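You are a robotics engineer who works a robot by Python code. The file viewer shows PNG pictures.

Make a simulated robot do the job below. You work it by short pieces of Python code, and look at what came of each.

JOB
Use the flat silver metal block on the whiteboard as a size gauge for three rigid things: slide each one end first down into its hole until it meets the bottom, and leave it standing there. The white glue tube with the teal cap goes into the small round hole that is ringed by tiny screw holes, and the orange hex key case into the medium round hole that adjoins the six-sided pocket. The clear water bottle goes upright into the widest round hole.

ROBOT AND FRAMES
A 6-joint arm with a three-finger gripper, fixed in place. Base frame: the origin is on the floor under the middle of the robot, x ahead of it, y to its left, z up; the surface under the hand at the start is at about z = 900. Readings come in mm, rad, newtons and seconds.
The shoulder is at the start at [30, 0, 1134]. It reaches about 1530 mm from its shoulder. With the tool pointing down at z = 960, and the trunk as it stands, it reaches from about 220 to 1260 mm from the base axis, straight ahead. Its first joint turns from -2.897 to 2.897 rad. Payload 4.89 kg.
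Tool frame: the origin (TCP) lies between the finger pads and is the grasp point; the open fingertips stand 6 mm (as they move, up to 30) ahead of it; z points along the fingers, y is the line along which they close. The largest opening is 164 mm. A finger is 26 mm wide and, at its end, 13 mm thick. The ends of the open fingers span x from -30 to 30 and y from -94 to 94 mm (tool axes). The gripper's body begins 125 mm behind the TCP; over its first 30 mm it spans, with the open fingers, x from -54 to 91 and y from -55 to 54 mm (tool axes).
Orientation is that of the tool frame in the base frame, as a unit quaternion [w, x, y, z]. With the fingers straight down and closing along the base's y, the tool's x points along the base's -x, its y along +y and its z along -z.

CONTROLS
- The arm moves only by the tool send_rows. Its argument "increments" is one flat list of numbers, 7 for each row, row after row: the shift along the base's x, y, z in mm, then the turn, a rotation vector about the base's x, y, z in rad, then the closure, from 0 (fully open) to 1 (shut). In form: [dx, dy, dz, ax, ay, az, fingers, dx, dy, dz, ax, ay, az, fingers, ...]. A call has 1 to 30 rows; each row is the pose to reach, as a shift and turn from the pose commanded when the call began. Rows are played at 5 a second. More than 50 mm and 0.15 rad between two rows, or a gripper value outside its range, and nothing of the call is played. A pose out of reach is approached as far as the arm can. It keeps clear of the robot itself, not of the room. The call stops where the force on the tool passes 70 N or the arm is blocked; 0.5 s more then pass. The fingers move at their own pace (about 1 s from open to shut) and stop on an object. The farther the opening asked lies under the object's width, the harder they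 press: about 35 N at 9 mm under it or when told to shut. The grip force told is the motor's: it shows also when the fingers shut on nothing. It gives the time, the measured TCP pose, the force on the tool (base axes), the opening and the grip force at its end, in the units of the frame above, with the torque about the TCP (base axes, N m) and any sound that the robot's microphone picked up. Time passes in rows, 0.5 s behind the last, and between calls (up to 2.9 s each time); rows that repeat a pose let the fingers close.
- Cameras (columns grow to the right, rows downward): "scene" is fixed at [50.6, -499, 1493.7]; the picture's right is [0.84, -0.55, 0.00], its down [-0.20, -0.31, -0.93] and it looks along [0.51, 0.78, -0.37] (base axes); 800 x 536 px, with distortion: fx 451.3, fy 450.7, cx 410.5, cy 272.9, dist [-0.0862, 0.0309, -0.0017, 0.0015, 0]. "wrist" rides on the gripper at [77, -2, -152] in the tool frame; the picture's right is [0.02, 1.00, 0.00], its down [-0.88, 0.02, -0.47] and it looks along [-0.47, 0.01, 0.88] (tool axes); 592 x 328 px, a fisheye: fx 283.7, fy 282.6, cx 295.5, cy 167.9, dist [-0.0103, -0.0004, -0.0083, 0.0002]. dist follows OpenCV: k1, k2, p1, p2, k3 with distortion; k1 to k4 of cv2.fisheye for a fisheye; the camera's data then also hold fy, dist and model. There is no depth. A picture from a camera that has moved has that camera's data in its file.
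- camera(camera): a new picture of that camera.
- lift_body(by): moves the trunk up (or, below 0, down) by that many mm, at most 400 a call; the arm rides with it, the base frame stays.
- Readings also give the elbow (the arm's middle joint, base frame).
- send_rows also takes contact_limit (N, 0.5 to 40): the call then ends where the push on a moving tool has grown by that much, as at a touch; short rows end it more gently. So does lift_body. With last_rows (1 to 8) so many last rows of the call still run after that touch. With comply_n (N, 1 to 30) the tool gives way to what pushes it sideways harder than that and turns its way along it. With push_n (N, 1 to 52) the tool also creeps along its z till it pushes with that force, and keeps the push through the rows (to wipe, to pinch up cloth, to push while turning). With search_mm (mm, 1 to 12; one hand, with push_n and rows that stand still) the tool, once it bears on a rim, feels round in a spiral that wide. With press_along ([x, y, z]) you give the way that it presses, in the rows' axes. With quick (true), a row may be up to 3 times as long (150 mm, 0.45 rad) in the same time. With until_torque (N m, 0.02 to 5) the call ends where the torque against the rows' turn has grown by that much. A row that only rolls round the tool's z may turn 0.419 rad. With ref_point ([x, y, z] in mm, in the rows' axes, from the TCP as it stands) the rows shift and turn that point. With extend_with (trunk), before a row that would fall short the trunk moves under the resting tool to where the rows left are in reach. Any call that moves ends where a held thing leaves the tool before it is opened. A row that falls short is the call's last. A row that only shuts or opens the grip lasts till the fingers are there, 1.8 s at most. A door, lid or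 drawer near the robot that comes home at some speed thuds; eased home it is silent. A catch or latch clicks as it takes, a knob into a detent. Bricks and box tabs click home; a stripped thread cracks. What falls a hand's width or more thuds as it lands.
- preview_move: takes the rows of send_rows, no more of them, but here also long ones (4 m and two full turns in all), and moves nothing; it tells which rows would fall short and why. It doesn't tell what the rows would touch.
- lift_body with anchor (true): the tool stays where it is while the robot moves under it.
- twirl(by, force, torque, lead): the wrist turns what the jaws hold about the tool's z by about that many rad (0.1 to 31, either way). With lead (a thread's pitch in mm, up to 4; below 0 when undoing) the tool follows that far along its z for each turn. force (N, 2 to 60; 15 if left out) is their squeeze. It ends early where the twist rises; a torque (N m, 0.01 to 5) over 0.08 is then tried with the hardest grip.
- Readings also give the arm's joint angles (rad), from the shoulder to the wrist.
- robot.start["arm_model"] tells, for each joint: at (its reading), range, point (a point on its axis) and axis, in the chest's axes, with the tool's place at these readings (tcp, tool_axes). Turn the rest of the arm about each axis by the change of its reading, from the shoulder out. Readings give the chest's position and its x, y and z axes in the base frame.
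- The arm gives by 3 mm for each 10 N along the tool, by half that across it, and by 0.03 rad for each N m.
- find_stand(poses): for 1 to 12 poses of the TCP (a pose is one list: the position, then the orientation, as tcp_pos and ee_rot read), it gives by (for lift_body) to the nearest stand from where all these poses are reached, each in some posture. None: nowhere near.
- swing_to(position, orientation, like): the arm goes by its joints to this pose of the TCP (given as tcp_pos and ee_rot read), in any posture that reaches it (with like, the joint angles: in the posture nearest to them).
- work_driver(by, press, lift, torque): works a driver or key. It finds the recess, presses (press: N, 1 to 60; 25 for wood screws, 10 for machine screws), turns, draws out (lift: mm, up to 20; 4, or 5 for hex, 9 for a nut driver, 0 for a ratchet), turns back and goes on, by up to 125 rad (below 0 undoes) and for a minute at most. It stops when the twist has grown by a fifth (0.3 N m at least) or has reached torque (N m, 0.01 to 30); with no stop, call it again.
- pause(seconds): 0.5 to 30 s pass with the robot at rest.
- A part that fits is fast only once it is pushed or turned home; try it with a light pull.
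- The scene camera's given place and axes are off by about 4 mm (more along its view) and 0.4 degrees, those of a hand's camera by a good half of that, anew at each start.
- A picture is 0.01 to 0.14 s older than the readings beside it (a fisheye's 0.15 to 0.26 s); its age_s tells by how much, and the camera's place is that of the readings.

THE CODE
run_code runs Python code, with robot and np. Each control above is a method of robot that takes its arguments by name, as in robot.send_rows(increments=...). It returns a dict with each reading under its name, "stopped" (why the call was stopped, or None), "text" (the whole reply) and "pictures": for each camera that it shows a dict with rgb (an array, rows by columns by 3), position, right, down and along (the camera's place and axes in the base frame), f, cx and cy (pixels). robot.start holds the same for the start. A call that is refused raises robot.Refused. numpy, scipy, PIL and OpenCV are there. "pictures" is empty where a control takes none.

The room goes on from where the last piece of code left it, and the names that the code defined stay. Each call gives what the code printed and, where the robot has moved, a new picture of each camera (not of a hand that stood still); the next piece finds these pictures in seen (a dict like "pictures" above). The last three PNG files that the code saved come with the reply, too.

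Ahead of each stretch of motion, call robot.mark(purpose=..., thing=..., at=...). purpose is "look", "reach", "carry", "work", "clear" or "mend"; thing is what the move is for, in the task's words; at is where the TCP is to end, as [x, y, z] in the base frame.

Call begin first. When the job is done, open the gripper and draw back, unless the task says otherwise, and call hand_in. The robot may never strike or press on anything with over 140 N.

Request:
begin()

```text
The code runs in /workdir/runs/start0.
time: 0.0
tcp_pos: [562.5, -243.7, 1246.0]
ee_rot: [0.0, 0.001, 1.0, 0.0]
wrist_force: [0.2, -0.7, -0.3]
ft_torque: [-0.01, 0.01, 0.02]
finger_gap: 163.5
finger_force: 0.2
joint angles: [0.429, -0.049, 0.0, 1.911, 0.0, 1.571, -0.429]
elbow: [2.4, 14.7, 1724.7]
trunk travel left (down, up): [-181.0, 209.0]
chest position: [0.3, 0.7, 1133.4]
chest axes: [[1.0, -0.0002, 0.0], [0.0002, 1.0, 0.0], [0.0, 0.0, 1.0]]
at 0 s; pictures: scene, wrist
```

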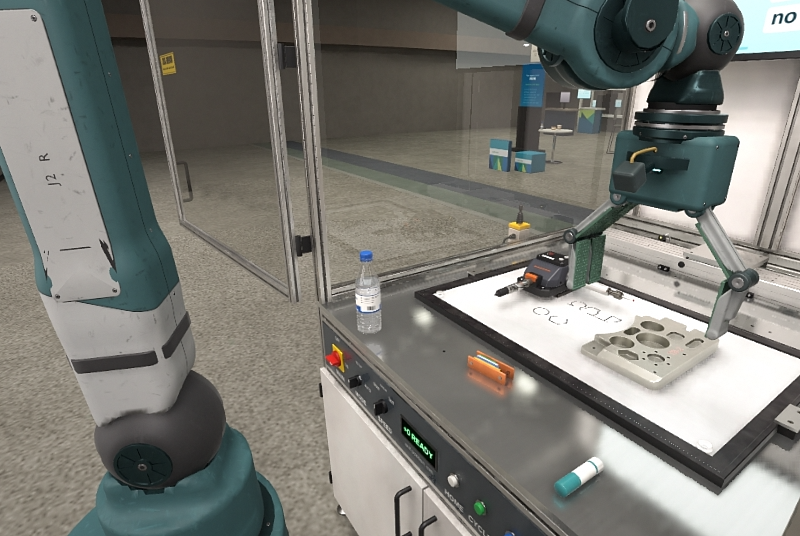

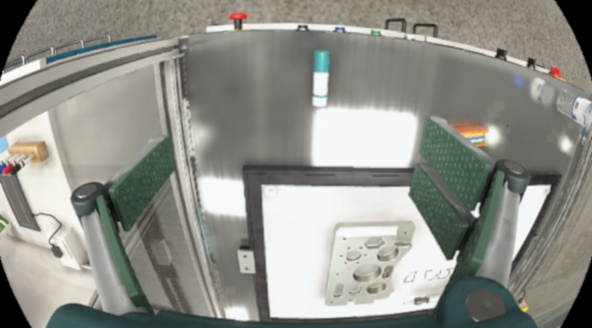

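```python
import cv2, json
from PIL import Image
st=robot.start
print(st.keys())
for k,v in st.items():
    if k!='pictures': print(k, v)
for n,p in st['pictures'].items():
    print(n,{k:v for k,v in p.items() if k!='rgb'}, p['rgb'].shape)
def crop(p,box,s,name):
    im=Image.fromarray(p['rgb'] if isinstance(p,dict) else p).crop(box)
    im=im.resize((im.width*s,im.height*s),Image.BICUBIC); im.save(name)
S0=st['pictures']['scene'];W0=st['pictures']['wrist']
crop(S0,(560,290,740,410),6,'a.png')
crop(S0,(330,230,630,520),4,'b.png')
crop(W0,(300,200,440,320),7,'c.png')
```

```text
dict_keys(['stopped', 'text', 'time', 'tcp_pos', 'ee_rot', 'wrist_force', 'ft_torque', 'finger_gap', 'finger_force', 'joint angles', 'elbow', 'trunk travel left (down, up)', 'chest position', 'chest axes', 'pictures', 'arm_model'])
stopped None
text time: 0.0
tcp_pos: [562.5, -243.7, 1246.0]
ee_rot: [0.0, 0.001, 1.0, 0.0]
wrist_force: [0.2, -0.7, -0.3]
ft_torque: [-0.01, 0.01, 0.02]
finger_gap: 163.5
finger_force: 0.2
joint angles: [0.429, -0.049, 0.0, 1.911, 0.0, 1.571, -0.429]
elbow: [2.4, 14.7, 1724.7]
trunk travel left (down, up): [-181.0, 209.0]
chest position: [0.3, 0.7, 1133.4]
chest axes: [[1.0, -0.0002, 0.0], [0.0002, 1.0, 0.0], [0.0, 0.0, 1.0]]
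time 0.0
tcp_pos [562.5, -243.7, 1246.0]
ee_rot [0.0, 0.001, 1.0, 0.0]
wrist_force [0.2, -0.7, -0.3]
ft_torque [-0.01, 0.01, 0.02]
finger_gap 163.5
finger_force 0.2
joint angles [0.429, -0.049, 0.0, 1.911, 0.0, 1.571, -0.429]
elbow [2.4, 14.7, 1724.7]
trunk travel left (down, up) [-181.0, 209.0]
chest position [0.3, 0.7, 1133.4]
chest axes [[1.0, -0.0002, 0.0], [0.0002, 1.0, 0.0], [0.0, 0.0, 1.0]]
arm_model {'at': [0.42865, -0.04957, 0.0, 1.91148, 0.0, 1.5708, -0.42848], 'range': [[-2.86234, 2.86234], [-0.90757, 1.46608], [0.0, 0.0], [0.48869, 2.9147], [-2.86234, 2.86234], [-2.00713, 2.00713], [-3.00197, 3.00197]], 'point': [[30.0, 0.0, -178.0], [30.0, 0.0, 0.0], [22.0, 3.7, 177.6], [3.3, 12.2, 592.1], [472.4, -202.2, 409.2], [563.3, -243.7, 409.2], [563.3, -243.8, 344.2]], 'axis': [[0.0, 0.0, -1.0], [0.0, 0.0, 0.0], [0.0, 0.0, 0.0], [0.0, 0.0, 0.0], [0.9095, -0.4157, 0.0], [0.4157, 0.9095, -0.0001], [0.0, -0.0001, -1.0]], 'slides': [False, False, False, False, False, False, False], 'tcp': [563.3, -243.8, 112.2], 'tool_axes': [[-1.0, 0.0002, 0.0], [0.0002, 1.0, -0.0001], [0.0, -0.0001, -1.0]]}
scene {'position': array([  50.6, -499. , 1493.7]), 'right': array([ 0.8364, -0.5481,  0.    ]), 'down': array([-0.2015, -0.3075, -0.9299]), 'along': array([ 0.5097,  0.7778, -0.3677]), 'f': 451.3, 'cx': 410.5, 'cy': 272.9, 'fy': 450.7, 'dist': array([-0.0862,  0.0309, -0.0017,  0.0015,  0.    ]), 'model': 'radial', 'age_s': 0.028} (536, 800, 3)
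wrist {'position': array([ 487.4, -245.3, 1397.9]), 'right': array([-0.0201,  0.9998, -0.0014]), 'down': array([0.8806, 0.0185, 0.4735]), 'along': array([ 0.4733,  0.0083, -0.8808]), 'f': 283.7, 'cx': 295.5, 'cy': 167.9, 'fy': 282.6, 'dist': array([-0.0103, -0.0004, -0.0083,  0.0002]), 'model': 'fisheye', 'age_s': 0.237} (328, 592, 3)
at 0 s; pictures: a.png, b.png, c.png
```

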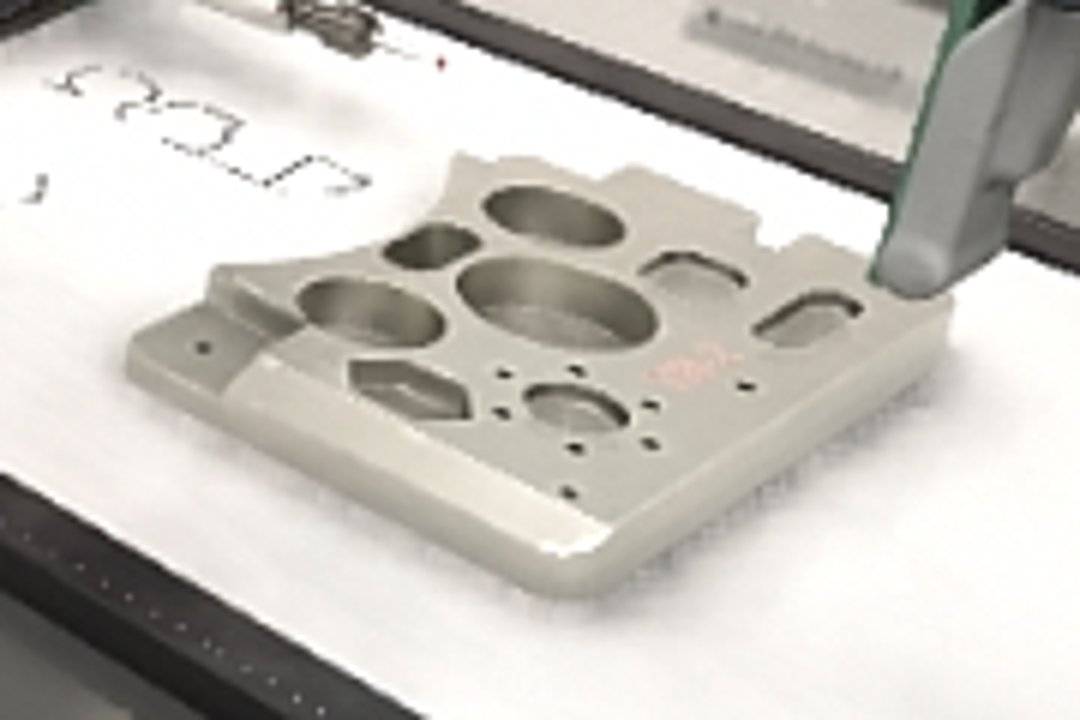

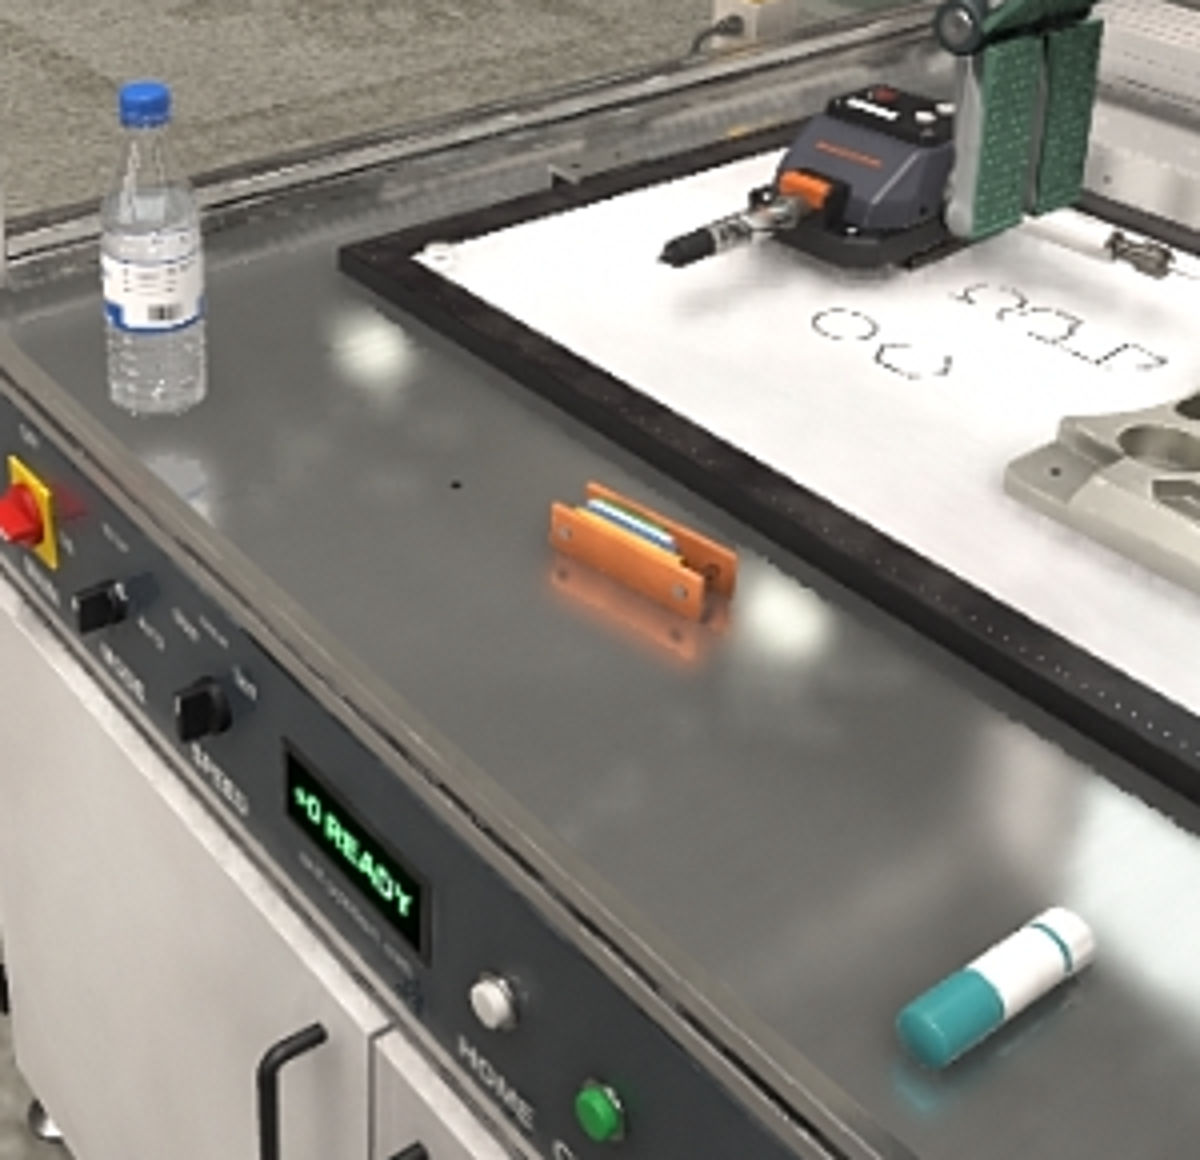

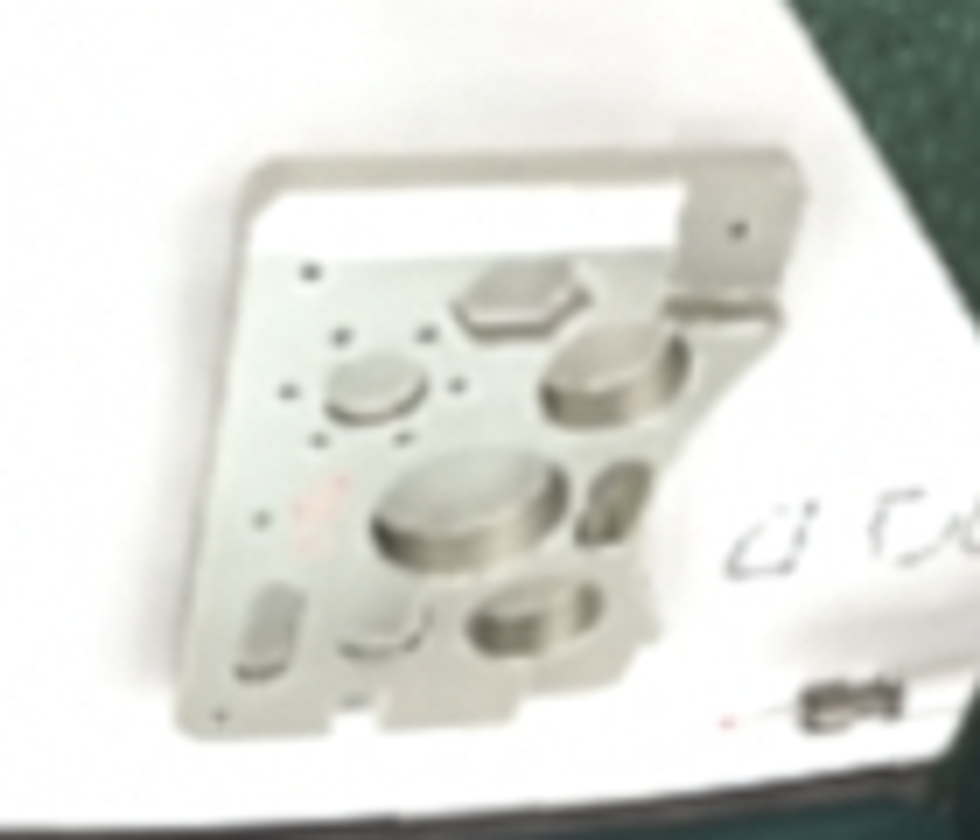

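```python
from scipy.spatial.transform import Rotation as Ro
from scipy.optimize import least_squares
np.set_printoptions(precision=2,suppress=True,linewidth=150)
def K(p): return np.array([[p['f'],0,p['cx']],[0,p['fy'],p['cy']],[0,0,1.]])
def Rc(p):
    M=np.array([p['right'],p['down'],p['along']],float).T
    u,s,vt=np.linalg.svd(M); return u@vt
def ray(p,uv):
    uv=np.array(uv,float).reshape(-1,1,2)
    if p['model']=='fisheye': n=cv2.fisheye.undistortPoints(uv,K(p),np.array(p['dist'],float))
    else: n=cv2.undistortPointsIter(uv,K(p),np.array(p['dist'],float),None,None,(3,100,1e-10))
    n=n.reshape(-1,2); d=np.c_[n,np.ones(len(n))]@Rc(p).T
    return d/np.linalg.norm(d,axis=1)[:,None]
def proj(p,X):
    X=(np.array(X,float).reshape(-1,3)-p['position'])@Rc(p)
    if p['model']=='fisheye':
        r=np.hypot(X[:,0],X[:,1]);th=np.arctan2(r,X[:,2]);k=p['dist']
        td=th*(1+k[0]*th**2+k[1]*th**4+k[2]*th**6+k[3]*th**8)
        return np.c_[p['f']*td*X[:,0]/r+p['cx'],p['fy']*td*X[:,1]/r+p['cy']]
    return cv2.projectPoints(X,np.zeros(3),np.zeros(3),K(p),np.array(p['dist'],float))[0].reshape(-1,2)
def onz(p,uv,z):
    d=ray(p,uv); return p['position']+d*((z-p['position'][2])/d[:,2])[:,None]
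def tri(obs):
    A=np.zeros((3,3));b=np.zeros(3)
    for p,uv in obs:
        d=ray(p,uv)[0];M=np.eye(3)-np.outer(d,d);A+=M;b+=M@p['position']
    X=np.linalg.solve(A,b)
    return X,[np.round(proj(p,X)[0]-uv,1).tolist() for p,uv in obs]
def un(box,s): return lambda x,y: (box[0]+(x+.5)/s-.5, box[1]+(y+.5)/s-.5)
a=un((560,290),6);b=un((330,230),4);c=un((300,200),7)
pairs={'small':(a(577,407),c(376,388)),'med':(a(371,312),c(615,376)),'big':(a(558,303),c(470,510)),'med2':(a(554,216),c(535,616)),
'h1':(a(569,492),c(311,271)),'h2':(a(746,386),c(261,519)),'h3':(a(204,347),c(738,230)),
's1':(a(576,448),c(342,336)),'s2':(a(502,412),c(428,334)),'s3':(a(504,373),c(457,385)),'s4':(a(577,370),c(403,438)),'s5':(a(652,404),c(319,440)),'s6':(a(651,443),c(289,391)),'ruby':(a(441,63),c(728,722)),
'gluecap':(b(922,1040),(321.5,52)),'glueend':(b(1070,932),(319,104))}
for k,(u,v) in pairs.items(): print(k,*tri([(S0,u),(W0,v)]))
print('bottle base',onz(S0,b(158,392),900),'case',onz(S0,[b(553,548),b(700,622),b(737,595)],900))
crop(W0,(290,35,350,120),9,'a.png');crop(W0,(440,50,592,170),7,'b.png');crop(S0,(455,340,530,400),14,'c.png')
```

```text
small [ 909.77 -118.73  991.1 ] [[-0.6, 0.0], [-0.5, 0.3]]
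med [901.44 -44.79 996.57] [[0.5, 0.0], [0.4, -0.2]]
big [959.31 -81.57 998.87] [[-0.5, 0.0], [-0.3, 0.2]]
med2 [1006.97  -51.02 1007.12] [[-0.3, 0.0], [-0.2, 0.1]]
h1 [ 865.18 -143.1   986.51] [[-0.4, 0.0], [-0.3, 0.2]]
h2 [ 968.28 -147.34  993.02] [[-1.1, 0.2], [-0.7, 0.6]]
h3 [861.75  -7.08 976.07] [[1.2, 0.3], [1.1, -0.5]]
s1 [ 889.83 -131.02  988.23] [[-0.4, 0.0], [-0.3, 0.2]]
s2 [ 887.16 -105.47  990.44] [[-0.0, 0.0], [-0.0, 0.0]]
s3 [905.56 -94.21 994.13] [[-0.1, 0.0], [-0.1, 0.0]]
s4 [ 929.68 -107.26  993.44] [[-0.4, 0.0], [-0.3, 0.2]]
s5 [ 932.1  -133.31  991.66] [[-0.8, 0.1], [-0.6, 0.5]]
s6 [ 912.9  -144.39  988.65] [[-0.7, 0.1], [-0.5, 0.4]]
ruby [1042.25   22.94 1034.28] [[0.3, -0.0], [0.2, -0.2]]
gluecap [ 523.81 -201.87  930.4 ] [[1.0, 0.4], [0.9, -0.4]]
glueend [ 611.46 -203.29  938.26] [[0.7, 0.2], [0.6, -0.3]]
bottle base [[554.57 477.17 900.  ]] case [[657.16 180.51 900.  ]
 [677.26  78.57 900.  ]
 [712.81  85.61 900.  ]]
at 0 s; pictures: a.png, b.png, c.png
```

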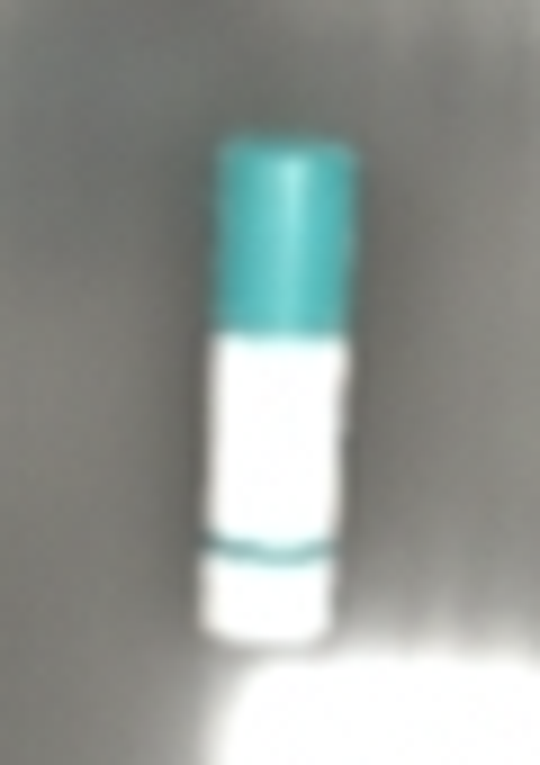

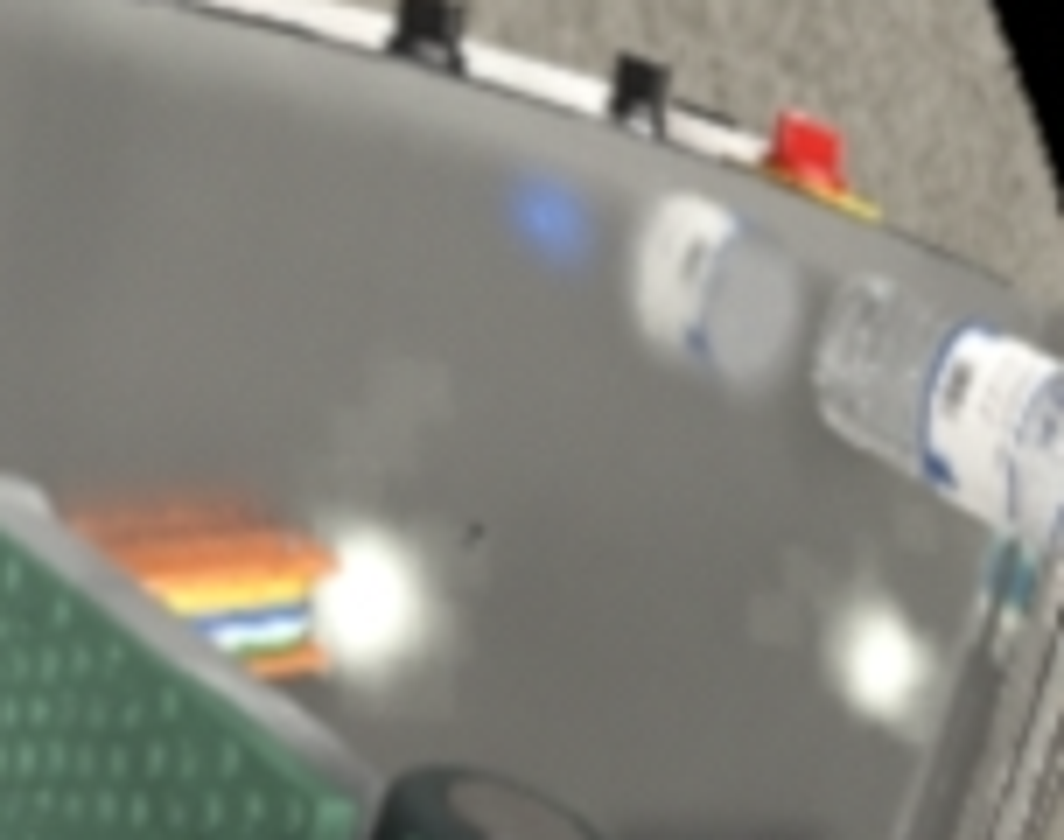

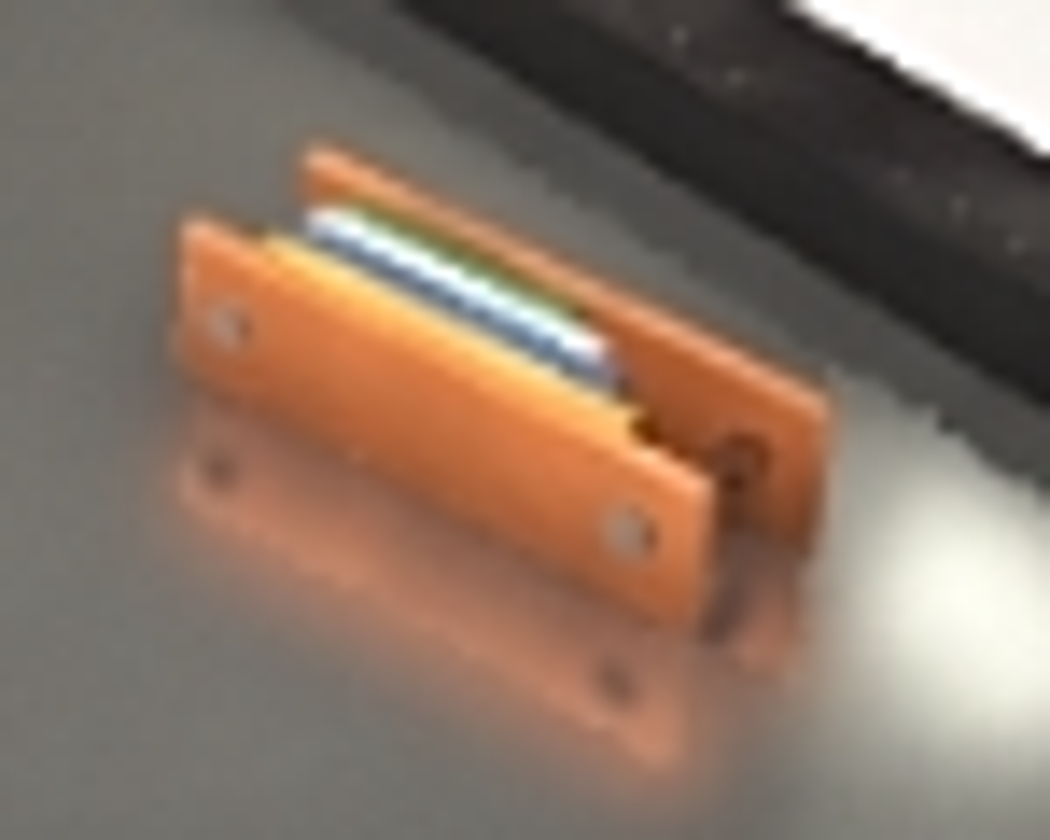

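```python
crop(S0,(400,200,800,536),3,'a.png');crop(W0,(160,0,592,328),3,'b.png');crop(S0,(540,0,800,350),3,'c.png')
```

```text
at 0 s; pictures: a.png, b.png, c.png
```

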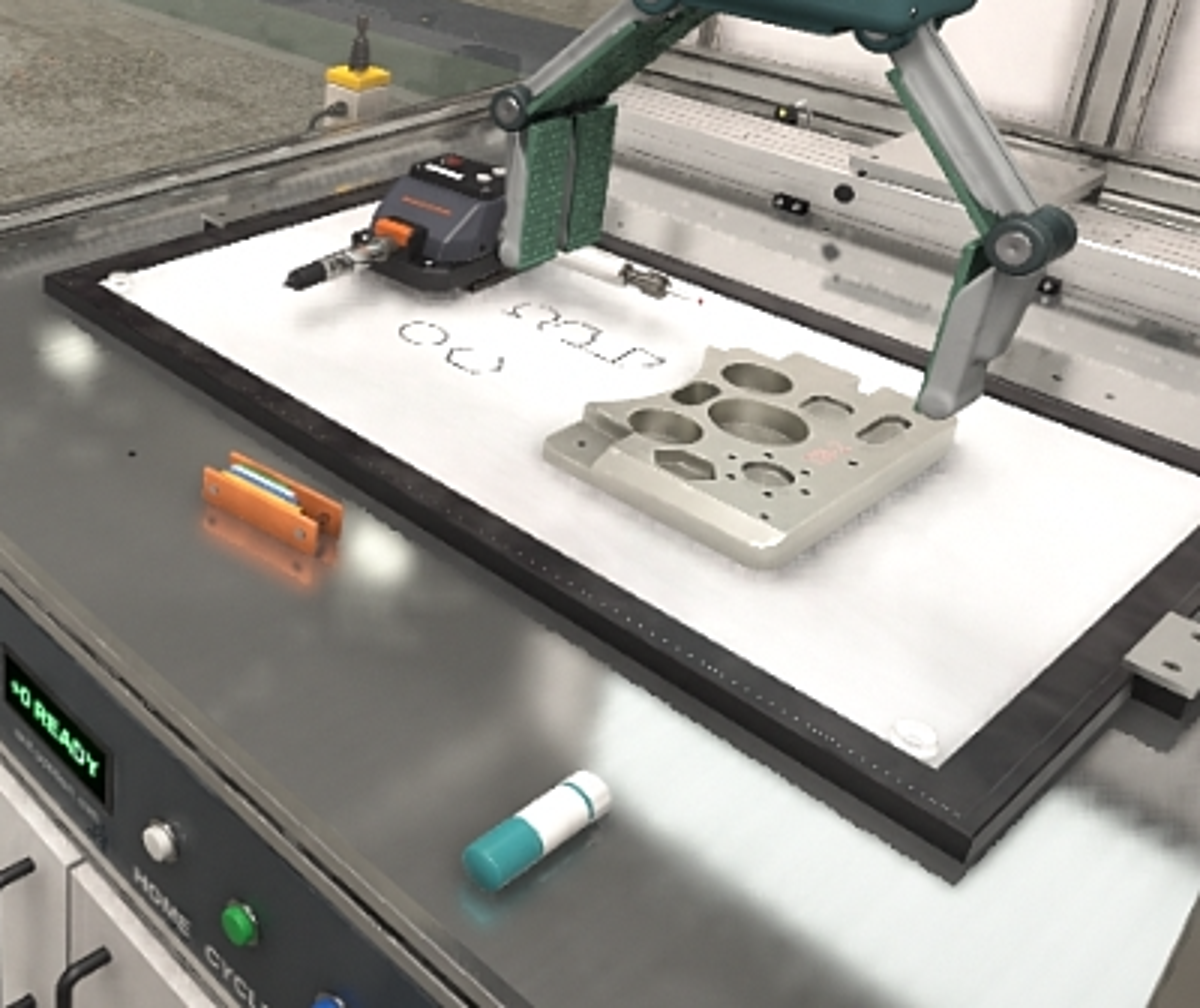

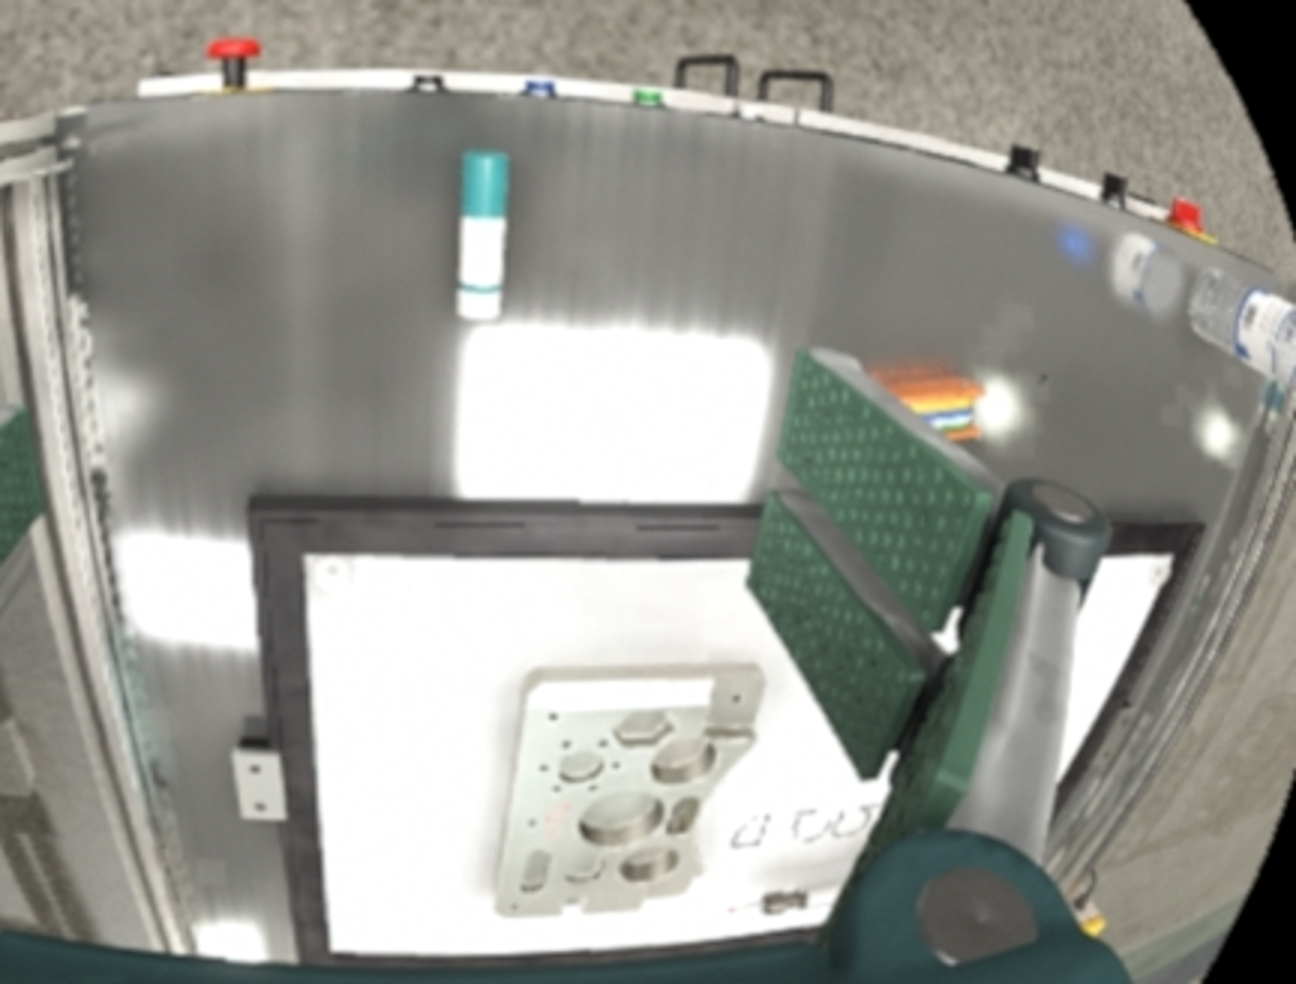

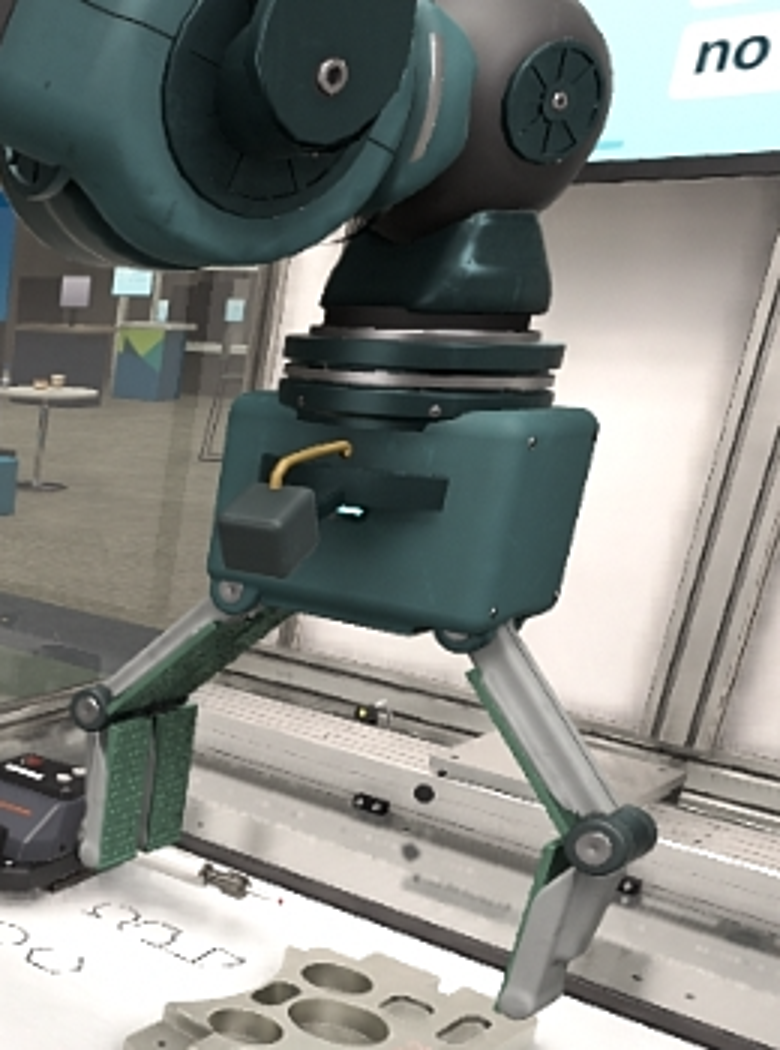

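```python
a3=un((400,200),3);b3=un((160,0),3);c3=un((540,0),3);w7=un((440,50),7)
more={'wb_fr':(a3(936,769),b3(304,556)),'wb_fl':(a3(99,283),b3(1172,555)),'mag_r':(a3(913,735),b3(333,571)),'mag_l':(a3(122,278),b3(1157,571)),
'fr_fr':(a3(972,838),b3(250,512)),'clamp':(a3(1172,666),b3(255,769)),'dot':(b(456,485),w7(475,531)),
'f_tip_a':(c3(105,868),b3(802,352)),'f_tip_b':(c3(180,843),b3(748,582)),'f_top_b':(c3(196,706),b3(866,778))}
for k,(u,v) in more.items(): print(k,*tri([(S0,u),(W0,v)]))
for z in (900,920,940):
    print(z,onz(S0,[more[k][0] for k in ('wb_fr','wb_fl','dot')],z).tolist(),onz(W0,[more[k][1] for k in ('wb_fr','wb_fl','dot')],z).tolist())
```

```text
wb_fr [ 770.38 -307.18  945.61] [[-1.6, 0.1], [-1.0, 0.8]]
wb_fl [774.59 478.64 938.54] [[1.4, 2.4], [2.4, 0.6]]
mag_r [ 776.93 -288.94  952.87] [[-2.0, 0.2], [-1.2, 1.0]]
mag_l [785.79 453.24 948.23] [[2.0, 3.2], [3.3, 0.7]]
fr_fr [ 742.55 -340.49  939.41] [[-1.4, 0.1], [-0.8, 0.7]]
clamp [ 956.4  -353.92  957.66] [[-2.9, 0.9], [-1.3, 1.5]]
dot [626.24 227.71 923.64] [[1.9, 2.1], [2.7, -0.0]]
f_tip_a [ 528.49 -168.33 1256.46] [[1.9, 0.9], [4.3, -1.1]]
f_tip_b [ 578.41 -170.72 1258.41] [[1.5, 0.5], [3.1, -1.1]]
f_top_b [ 567.63 -175.92 1326.  ] [[2.6, 1.1], [7.8, -1.8]]
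900 [[833.0360007584256, -292.7737319102887, 900.0], [832.1485362076608, 564.2351510720791, 900.0], [652.2576587129106, 268.4824376978082, 900.0]] [[796.8853245226928, -311.3178242884812, 900.0], [796.2098075181855, 523.1606424088102, 900.0], [634.1138051218697, 241.91824335610374, 900.0]]
920 [[806.6780421679447, -299.72088596417825, 920.0], [805.8204736775056, 528.4178982146739, 920.0], [631.9895886872104, 242.62822049390695, 920.0]] [[784.4536987133861, -308.66597354381435, 920.0], [783.8053163545708, 492.29257081175007, 920.0], [628.2205010398504, 222.34731572581234, 920.0]]
940 [[780.3200835774638, -306.6680400180678, 940.0], [779.4924111473503, 492.6006453572685, 940.0], [611.7215186615102, 216.77400329000568, 940.0]] [[772.0220729040791, -306.01412279914746, 940.0], [771.4008251909563, 461.42449921469, 940.0], [622.3271969578312, 202.77638809552104, 940.0]]
at 0 s; pictures: none, as the robot has not moved
```

```python
def Rq(q): return Ro.from_quat([q[1],q[2],q[3],q[0]]).as_matrix()
R0=Rq(st['ee_rot']);P0=np.array(st['tcp_pos'])
tips=np.array([[30,81.75,6],[4,81.75,6],[-4,81.75,6],[-30,81.75,6],[13,-81.75,6],[-13,-81.75,6],[77,-2,-152],[0,0,-297]])
X=P0+tips@R0.T
def over(p,box,s,name,pts=None,lines=None,gamma=1):
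    rgb=p['rgb']
    if gamma!=1: rgb=(255*(rgb/255.)**gamma).astype(np.uint8)
    im=Image.fromarray(rgb).crop(box); im=np.array(im.resize((im.width*s,im.height*s),Image.BICUBIC))
    f=lambda uv: np.round(((uv-np.array(box[:2])+.5)*s-.5)*16).astype(np.int32)
    if pts is not None:
        for q in f(proj(p,pts)): cv2.circle(im,tuple(int(t) for t in q),48,(255,0,0),1,cv2.LINE_AA,4)
    cols=[(255,0,0),(0,0,255),(255,0,255),(0,160,0)]
    for i,L in enumerate(lines or []):
        cv2.polylines(im,[f(proj(p,L))],False,cols[0],1,cv2.LINE_AA,4)
    Image.fromarray(im).save(name)
over(S0,(540,120,780,350),5,'a.png',X)
over(W0,(390,100,520,270),6,'b.png',X[:6]);over(W0,(70,120,200,250),6,'c.png',X[:6])
print(R0.T@(W0['position']-P0), (R0.T@Rc(W0)).T.tolist())
```

```text
[  75.1    -1.75 -151.9 ] [[0.02216249237452511, 0.9997533682707666, 0.0014235740253497105], [-0.8805900976072241, 0.020195040684487367, -0.4734482446137607], [-0.47336022638984865, 0.009239207921050948, 0.8808204885838784]]
at 0 s; pictures: a.png, b.png, c.png
```

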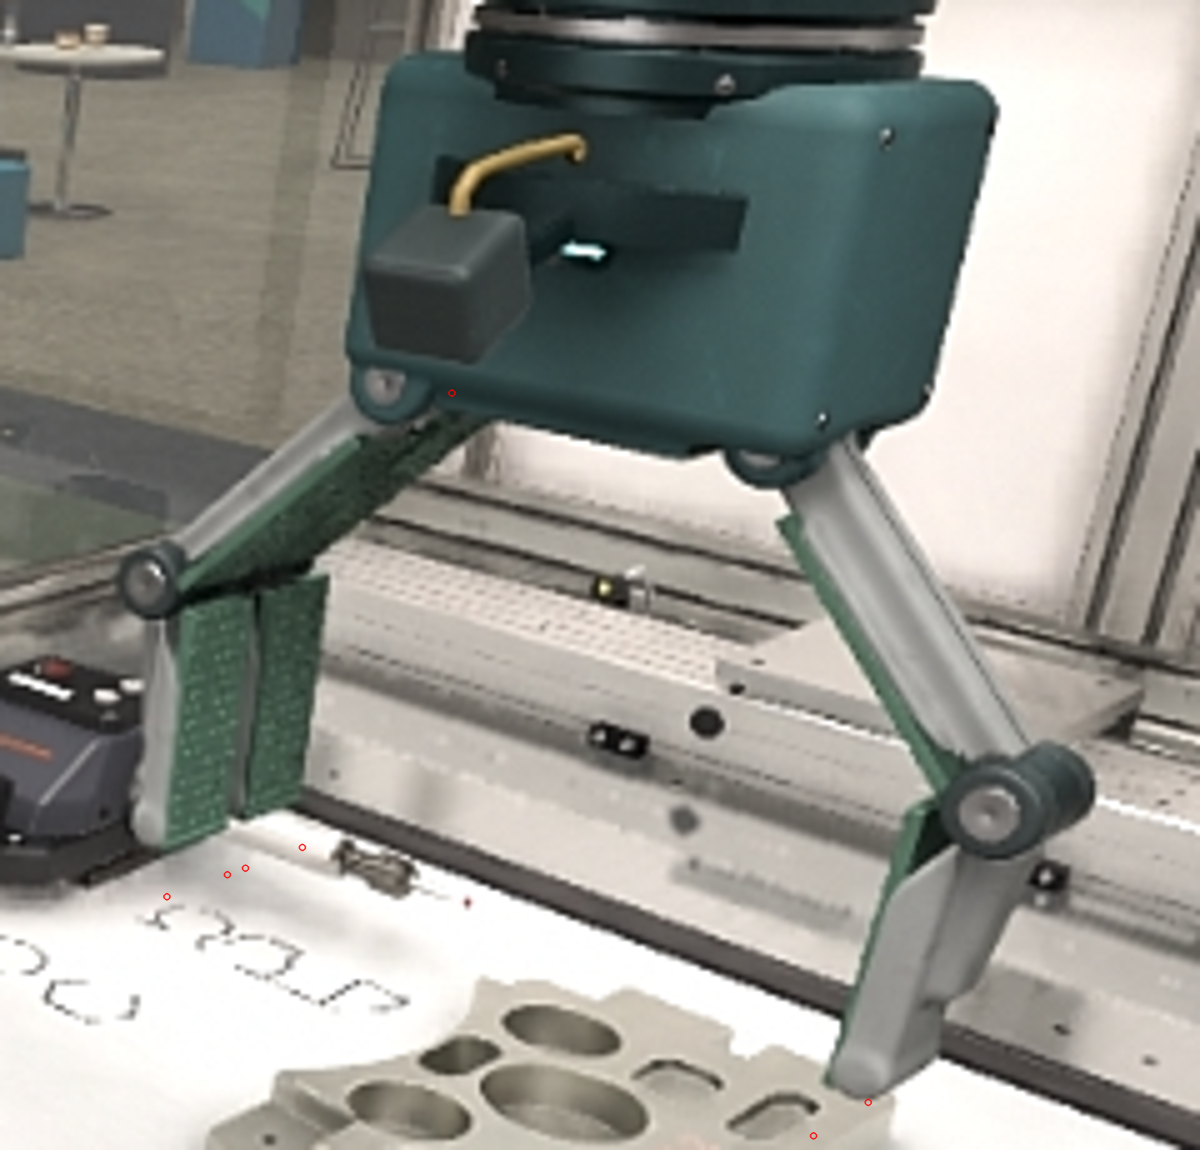

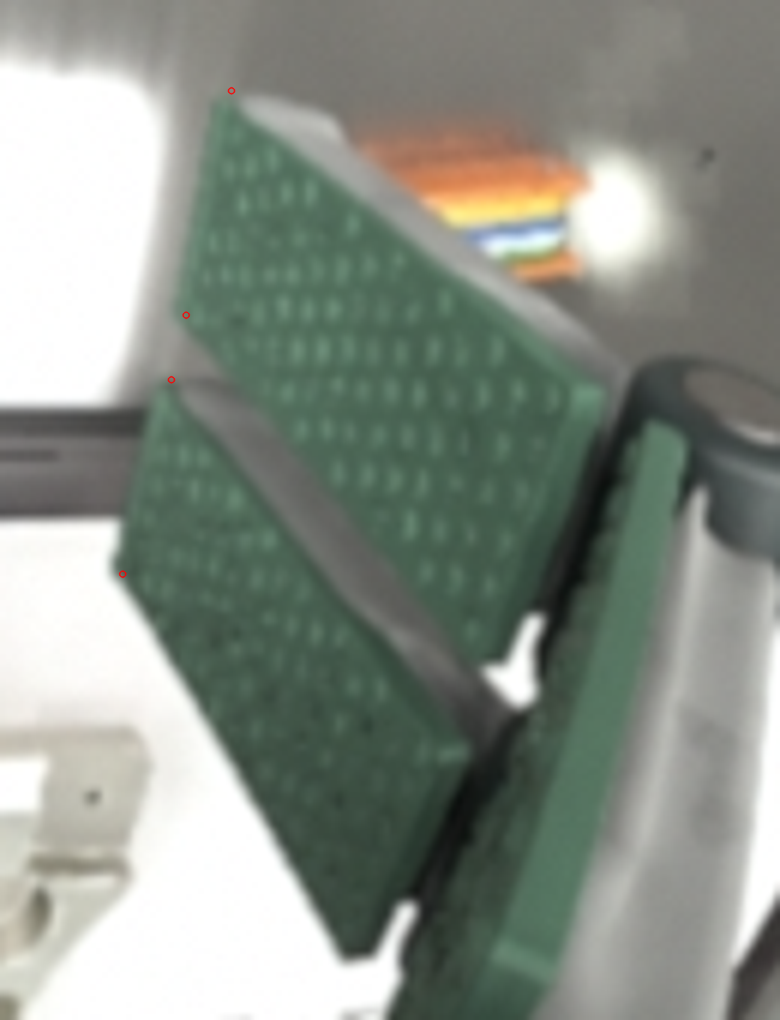

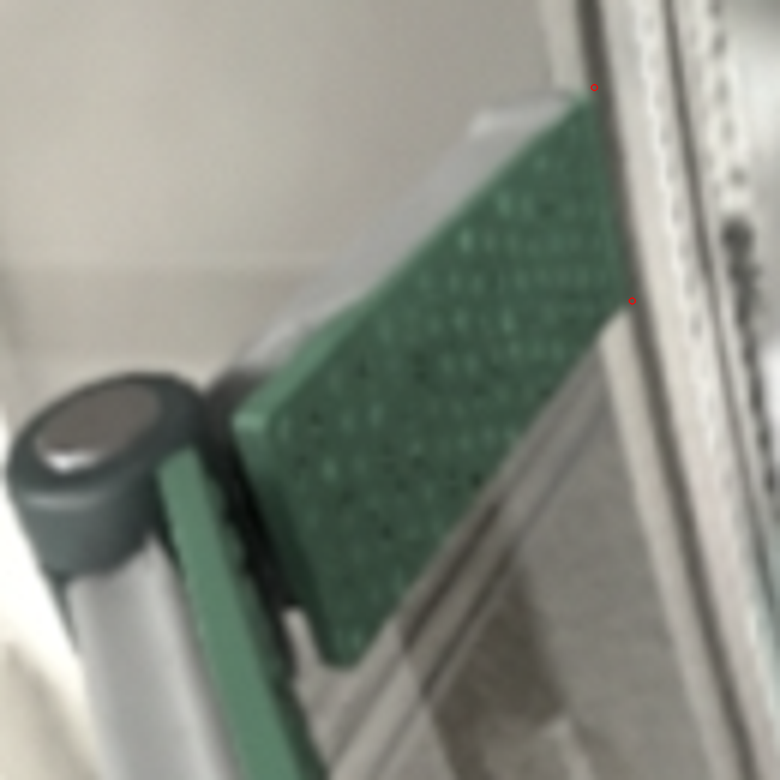

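```python
import copy
PICS={'S0':S0,'W0':W0}; READ={'W0':st,'S0':st}
OBS=[] # (pic, point, uv, sigma)
for k,(u,v) in list(pairs.items())+list(more.items()):
    if k.startswith('f_') or k.startswith('glue'): continue
    sg=0.3 if k[0] in 'sh' or k in('ruby','dot','clamp') else 0.6
    OBS+=[('S0',k,u,sg),('W0',k,v,sg)]
s5=un((540,120),5);wb=un((390,100),6);wc=un((70,120),6)
KN=[('S0',X[0],s5(166,849),.7),('S0',X[1],s5(227,829),.7),('S0',X[2],s5(246,819),.7),('S0',X[3],s5(302,803),.7),('S0',X[4],s5(829,1086),1.5),
('W0',X[0],wb(222,95),1),('W0',X[1],wb(180,318),1),('W0',X[2],wb(160,385),1),('W0',X[3],wb(114,572),1),('W0',X[4],wc(592,93),1),('W0',X[5],wc(630,300),1)]
def adj(p,d):
    q=dict(p);R=Rc(p);q['position']=p['position']+R@d[:3];R=R@Ro.from_rotvec(d[3:6]*1e-3).as_matrix()
    q['right'],q['down'],q['along']=R.T;return q
PLANES=[(['small','med','big','med2','h1','h2','s1','s2','s3','s4','s5','s6'],None,.2),(['wb_fr','wb_fl'],None,.5),(['mag_r','mag_l'],None,.5),(['dot'],900,3)]
def BA(verbose=True):
    global CAM,PT,DS,DW
    names=sorted({o[1] for o in OBS});wn=[k for k in PICS if k[0]=='W']
    X0=np.array([tri([(PICS[o[0]],o[2]) for o in OBS if o[1]==n])[0] for n in names])
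    idx={n:i for i,n in enumerate(names)}
    def cams(x):
        C={k:adj(p,x[:6]) for k,p in PICS.items() if k[0]=='S'}
        for i,k in enumerate(wn): C[k]=adj(PICS[k],x[6:12]+x[12+6*i:18+6*i])
        return C
    n0=12+6*len(wn)
    def res(x):
        C=cams(x);P=x[n0:].reshape(-1,3)
        r=[x[:6]/np.array([4,4,7,7,7,7]),x[6:12]/np.array([2.3,2.3,4,4,4,4]),x[12:n0]/np.tile(PN,len(wn))]
        for k in PICS:
            oo=[o for o in OBS if o[0]==k]
            if oo: r.append(((proj(C[k],P[[idx[o[1]] for o in oo]])-np.array([o[2] for o in oo]))/np.array([o[3] for o in oo])[:,None]).ravel())
        for k,Xk,uv,sg in KN: r.append((proj(C[k],Xk)[0]-uv)/sg)
        for ns,z,sg in PLANES:
            zz=P[[idx[n] for n in ns if n in idx],2]; r.append((zz-(zz.mean() if z is None else z))/sg)
        return np.concatenate(r)
    s=least_squares(res,np.r_[np.zeros(n0),X0.ravel()],loss='soft_l1',f_scale=2)
    CAM=cams(s.x);PT={n:s.x[n0:].reshape(-1,3)[i] for n,i in idx.items()};DS=s.x[:6];DW=s.x[6:12]
    sd=np.sqrt(np.diag(np.linalg.inv(s.jac.T@s.jac)))
    print('cost',s.cost,'n',len(s.fun)-len(s.x),'DS',DS,'DW',DW,'sd',sd[6:12])
    if verbose:
        for n in names: print(n,PT[n],sd[n0:].reshape(-1,3)[idx[n]],[(o[0],np.round(proj(CAM[o[0]],PT[n])[0]-o[2],1).tolist()) for o in OBS if o[1]==n])
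PN=np.array([.3,.3,.3,.7,.7,.7])
BA()
S=CAM['S0'];W=CAM['W0']
g9=un((290,35),9);c14=un((455,340),14)
print('glue',onz(W,[g9(288,140),g9(266,640),g9(212,335),g9(350,335)],913), onz(S,[b(922,1040),b(1070,932)],913))
print('case',onz(S,[c14(180,365),c14(692,640),c14(812,555)],900),'top',onz(S,[c14(186,222),c14(703,490),c14(833,405),c14(318,146)],930))
print('bottle',onz(S,b(158,392),900))
for n,uvs in {'small':[a(524,400),a(630,415)],'med':[a(296,300),a(446,324)],'big':[a(456,285),a(659,322)]}.items():
    print(n,np.linalg.norm(onz(S,uvs,PT[n][2])-PT[n],axis=1))
```

```text
cost 7.913507896865776 n 60 DS [ -0.01   4.38   5.06 -11.07   2.66   6.99] DW [ 0.67 -0.45 -0.96 -1.12 -0.21 -0.87] sd [0.74 0.71 0.72 3.32 2.9  2.43]
big [1024.92  -57.1   943.53] [5.2  2.64 3.65] [('S0', [-0.1, -0.0]), ('W0', [-0.1, 0.1])]
clamp [ 985.7  -357.55  925.84] [4.46 1.51 3.88] [('S0', [-0.0, 0.0]), ('W0', [-0.0, 0.0])]
dot [633.48 241.84 900.86] [1.99 3.37 2.54] [('S0', [-0.1, -0.0]), ('W0', [-0.1, 0.0])]
fr_fr [ 755.02 -343.25  914.07] [3.03 1.28 3.72] [('S0', [0.2, -0.0]), ('W0', [0.2, -0.1])]
h1 [ 904.65 -130.79  943.53] [3.89 1.79 3.64] [('S0', [0.0, 0.1]), ('W0', [0.1, 0.0])]
h2 [1025.52 -132.54  943.53] [4.9  1.97 3.65] [('S0', [0.1, 0.0]), ('W0', [0.1, -0.0])]
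h3 [906.96  19.31 927.06] [4.65 3.17 4.23] [('S0', [0.0, 0.0]), ('W0', [0.0, -0.0])]
mag_l [799.05 474.67 924.12] [4.2  7.48 3.69] [('S0', [0.1, 0.5]), ('W0', [0.5, 0.2])]
mag_r [ 794.38 -289.77  924.09] [3.35 1.34 3.65] [('S0', [-0.5, 0.1]), ('W0', [-0.5, 0.3])]
med [957.65 -17.95 943.53] [4.64 2.82 3.65] [('S0', [-0.0, 0.0]), ('W0', [0.0, 0.0])]
med2 [1091.78  -17.38  943.53] [5.87 3.03 3.65] [('S0', [0.1, -0.0]), ('W0', [0.1, -0.1])]
ruby [1164.81   82.48  955.24] [12.53  6.51  7.35] [('S0', [0.0, -0.0]), ('W0', [0.0, -0.0])]
s1 [ 933.53 -116.97  943.52] [4.14 1.91 3.64] [('S0', [0.1, -0.1]), ('W0', [0.0, -0.1])]
s2 [933.57 -88.13 943.53] [4.16 2.1  3.65] [('S0', [0.1, -0.0]), ('W0', [0.1, -0.1])]
s3 [958.67 -73.79 943.54] [4.38 2.23 3.65] [('S0', [0.0, 0.1]), ('W0', [0.1, 0.0])]
s4 [984.09 -88.5  943.52] [4.58 2.16 3.65] [('S0', [0.0, -0.1]), ('W0', [-0.0, -0.0])]
s5 [ 984.12 -117.87  943.53] [4.56 1.98 3.65] [('S0', [-0.0, 0.0]), ('W0', [-0.0, 0.0])]
s6 [ 959.01 -131.28  943.52] [4.34 1.86 3.65] [('S0', [0.0, -0.1]), ('W0', [-0.0, -0.1])]
small [ 959.06 -102.28  943.52] [4.37 2.05 3.65] [('S0', [-0.2, -0.0]), ('W0', [-0.2, 0.1])]
wb_fl [784.42 494.67 917.59] [4.07 7.62 3.63] [('S0', [-0.2, -0.3]), ('W0', [-0.4, -0.1])]
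wb_fr [ 786.49 -308.7   917.6 ] [3.18 1.27 3.6 ] [('S0', [-0.1, 0.0]), ('W0', [-0.1, 0.1])]
glue [[ 522.4  -201.24  913.  ]
 [ 621.84 -201.05  913.  ]
 [ 560.95 -214.08  913.  ]
 [ 559.84 -187.83  913.  ]] [[ 523.95 -201.43  913.  ]
 [ 619.41 -200.18  913.  ]]
case [[641.02 161.63 900.  ]
 [657.25  59.46 900.  ]
 [688.33  64.8  900.  ]] top [[638.28 159.   930.  ]
 [654.32  57.48 930.  ]
 [686.79  62.4  930.  ]
 [671.17 164.39 930.  ]]
bottle [[540.32 445.64 900.  ]]
small [18.03 18.55]
med [27.8  27.56]
big [37.47 36.72]
at 0 s; pictures: none, as the robot has not moved
```

```python
print('left wall base',onz(S,[(324,308),(400,291),(500,267)],900))
print('right wall base',onz(W,[b3(88,130),b3(100,450),b3(160,760)],900))
print('front edge',onz(W,[b3(300,93),b3(700,108),b3(1000,170)],900))
print('probe',onz(S,[(545,297),(498,305),(620,305)],917))
d=ray(S,(303,0))[0];print('post top seen',S['position']+d*(560-S['position'][1])/d[1])
pb=onz(S,b(158,392),900)[0]
for nm,uv in {'captop':b(145,90),'capbot':b(145,120),'capL':b(120,105),'capR':b(170,105),'bodyL':b(103,280),'bodyR':b(204,272)}.items():
    d=ray(S,uv)[0];h=(pb-S['position'])[:2];h/=np.linalg.norm(h);t=((pb-S['position'])[:2]@h)/(d[:2]@h);print(nm,S['position']+d*t)
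# finger pivots
for nm,uv,xt in [('base',s5(383,384),33),('knuckle',s5(146,577),32),('tknuckle',s5(992,813),15),('tbase',s5(760,452),16)]:
    d=ray(S,uv)[0];Xp=S['position']+d*(P0[0]-xt-S['position'][0])/d[0];print(nm,R0.T@(Xp-P0))
def quat(R): q=Ro.from_matrix(R).as_quat(); return [q[3],q[0],q[1],q[2]]
def rv(v): return Ro.from_rotvec(v).as_matrix()
def frame(z,x):
    z=np.array(z,float);z/=np.linalg.norm(z);x=np.array(x,float);x=x-z*(x@z);x/=np.linalg.norm(x);return np.c_[x,np.cross(z,x),z]
def ik(P,R):
    w=P-297*R[:,2]-np.array([30.3,.7,1133.4]);q1=-np.arctan2(w[1],w[0]);r=np.hypot(w[0],w[1])-100;D=np.hypot(r,w[2]);ph=np.arctan2(r,w[2])
    A,B=592.8,547.3;q2=ph-np.arccos((A*A+D*D-B*B)/(2*A*D));q4=ph+np.arccos((B*B+D*D-A*A)/(2*B*D))
    M=rv([0,0,q1])@R@frame([1,0,0],[0,0,-1]).T
    e=Ro.from_matrix(M).as_euler('XYX');return np.r_[q1,q2,q4,e]
print(ik(P0,R0))
rad=np.radians
def side(yaw,tilt): return frame([np.cos(rad(yaw))*np.cos(rad(tilt)),np.sin(rad(yaw))*np.cos(rad(tilt)),-np.sin(rad(tilt))],[0,0,1])
Rg=frame([np.sin(rad(10)),0,-np.cos(rad(10))],[-1,0,0])
u=np.array([-.157,.988,0]);Rk=frame(u*np.sin(rad(18))+np.array([0,0,-np.cos(rad(18))]),-u)
test=[([556,-201,937],Rg),([940,-89,1002],side(-35,10)),([664,90,940],Rk),([945,0,1000],side(-50,18)),([540,446,1120],R0),([1025,-57,1140],R0)]
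for P,R in test: print(ik(np.array(P,float),R))
print(robot.find_stand(poses=[list(map(float,P))+list(map(float,quat(R))) for P,R in test])['text'])
```

```text
left wall base [[ 487.03  621.64  900.  ]
 [ 734.42  598.64  900.  ]
 [1138.45  572.24  900.  ]]
right wall base [[ 505.17 -435.4   900.  ]
 [ 717.71 -448.15  900.  ]
 [1009.49 -447.04  900.  ]]
front edge [[ 490.26 -306.56  900.  ]
 [ 485.95  -73.94  900.  ]
 [ 487.19  156.86  900.  ]]
probe [[1046.32  287.92  917.  ]
 [ 893.84  328.07  917.  ]
 [1182.93  127.33  917.  ]]
post top seen [ 470.49  560.   1680.36]
captop [ 540.94  445.31 1113.42]
capbot [ 540.2   445.7  1093.57]
capL [ 526.82  452.63 1104.22]
capR [ 554.35  438.37 1102.83]
bodyL [511.93 460.34 984.55]
bodyR [570.   430.26 986.7 ]
base [  33.08   39.27 -128.68]
knuckle [ 32.2   98.24 -66.5 ]
tknuckle [ 14.8  -99.51 -65.55]
tbase [  15.92  -39.45 -127.16]
[ 0.43 -0.05  1.91  0.    1.57 -0.43]
[ 0.4   0.25  2.63  0.07  1.41 -0.41]
[-0.12  0.74  2.81 -1.31  0.74 -1.76]
[ 0.    0.42  2.54  0.31  1.62 -1.72]
[-0.29  0.74  2.64 -1.23  1.18 -1.71]
[-0.72  0.2   2.15  0.    1.57  0.72]
[ 0.06  0.68  1.86  0.    1.57 -0.06]
by: 0.0
at 0 s; pictures: scene, wrist
```

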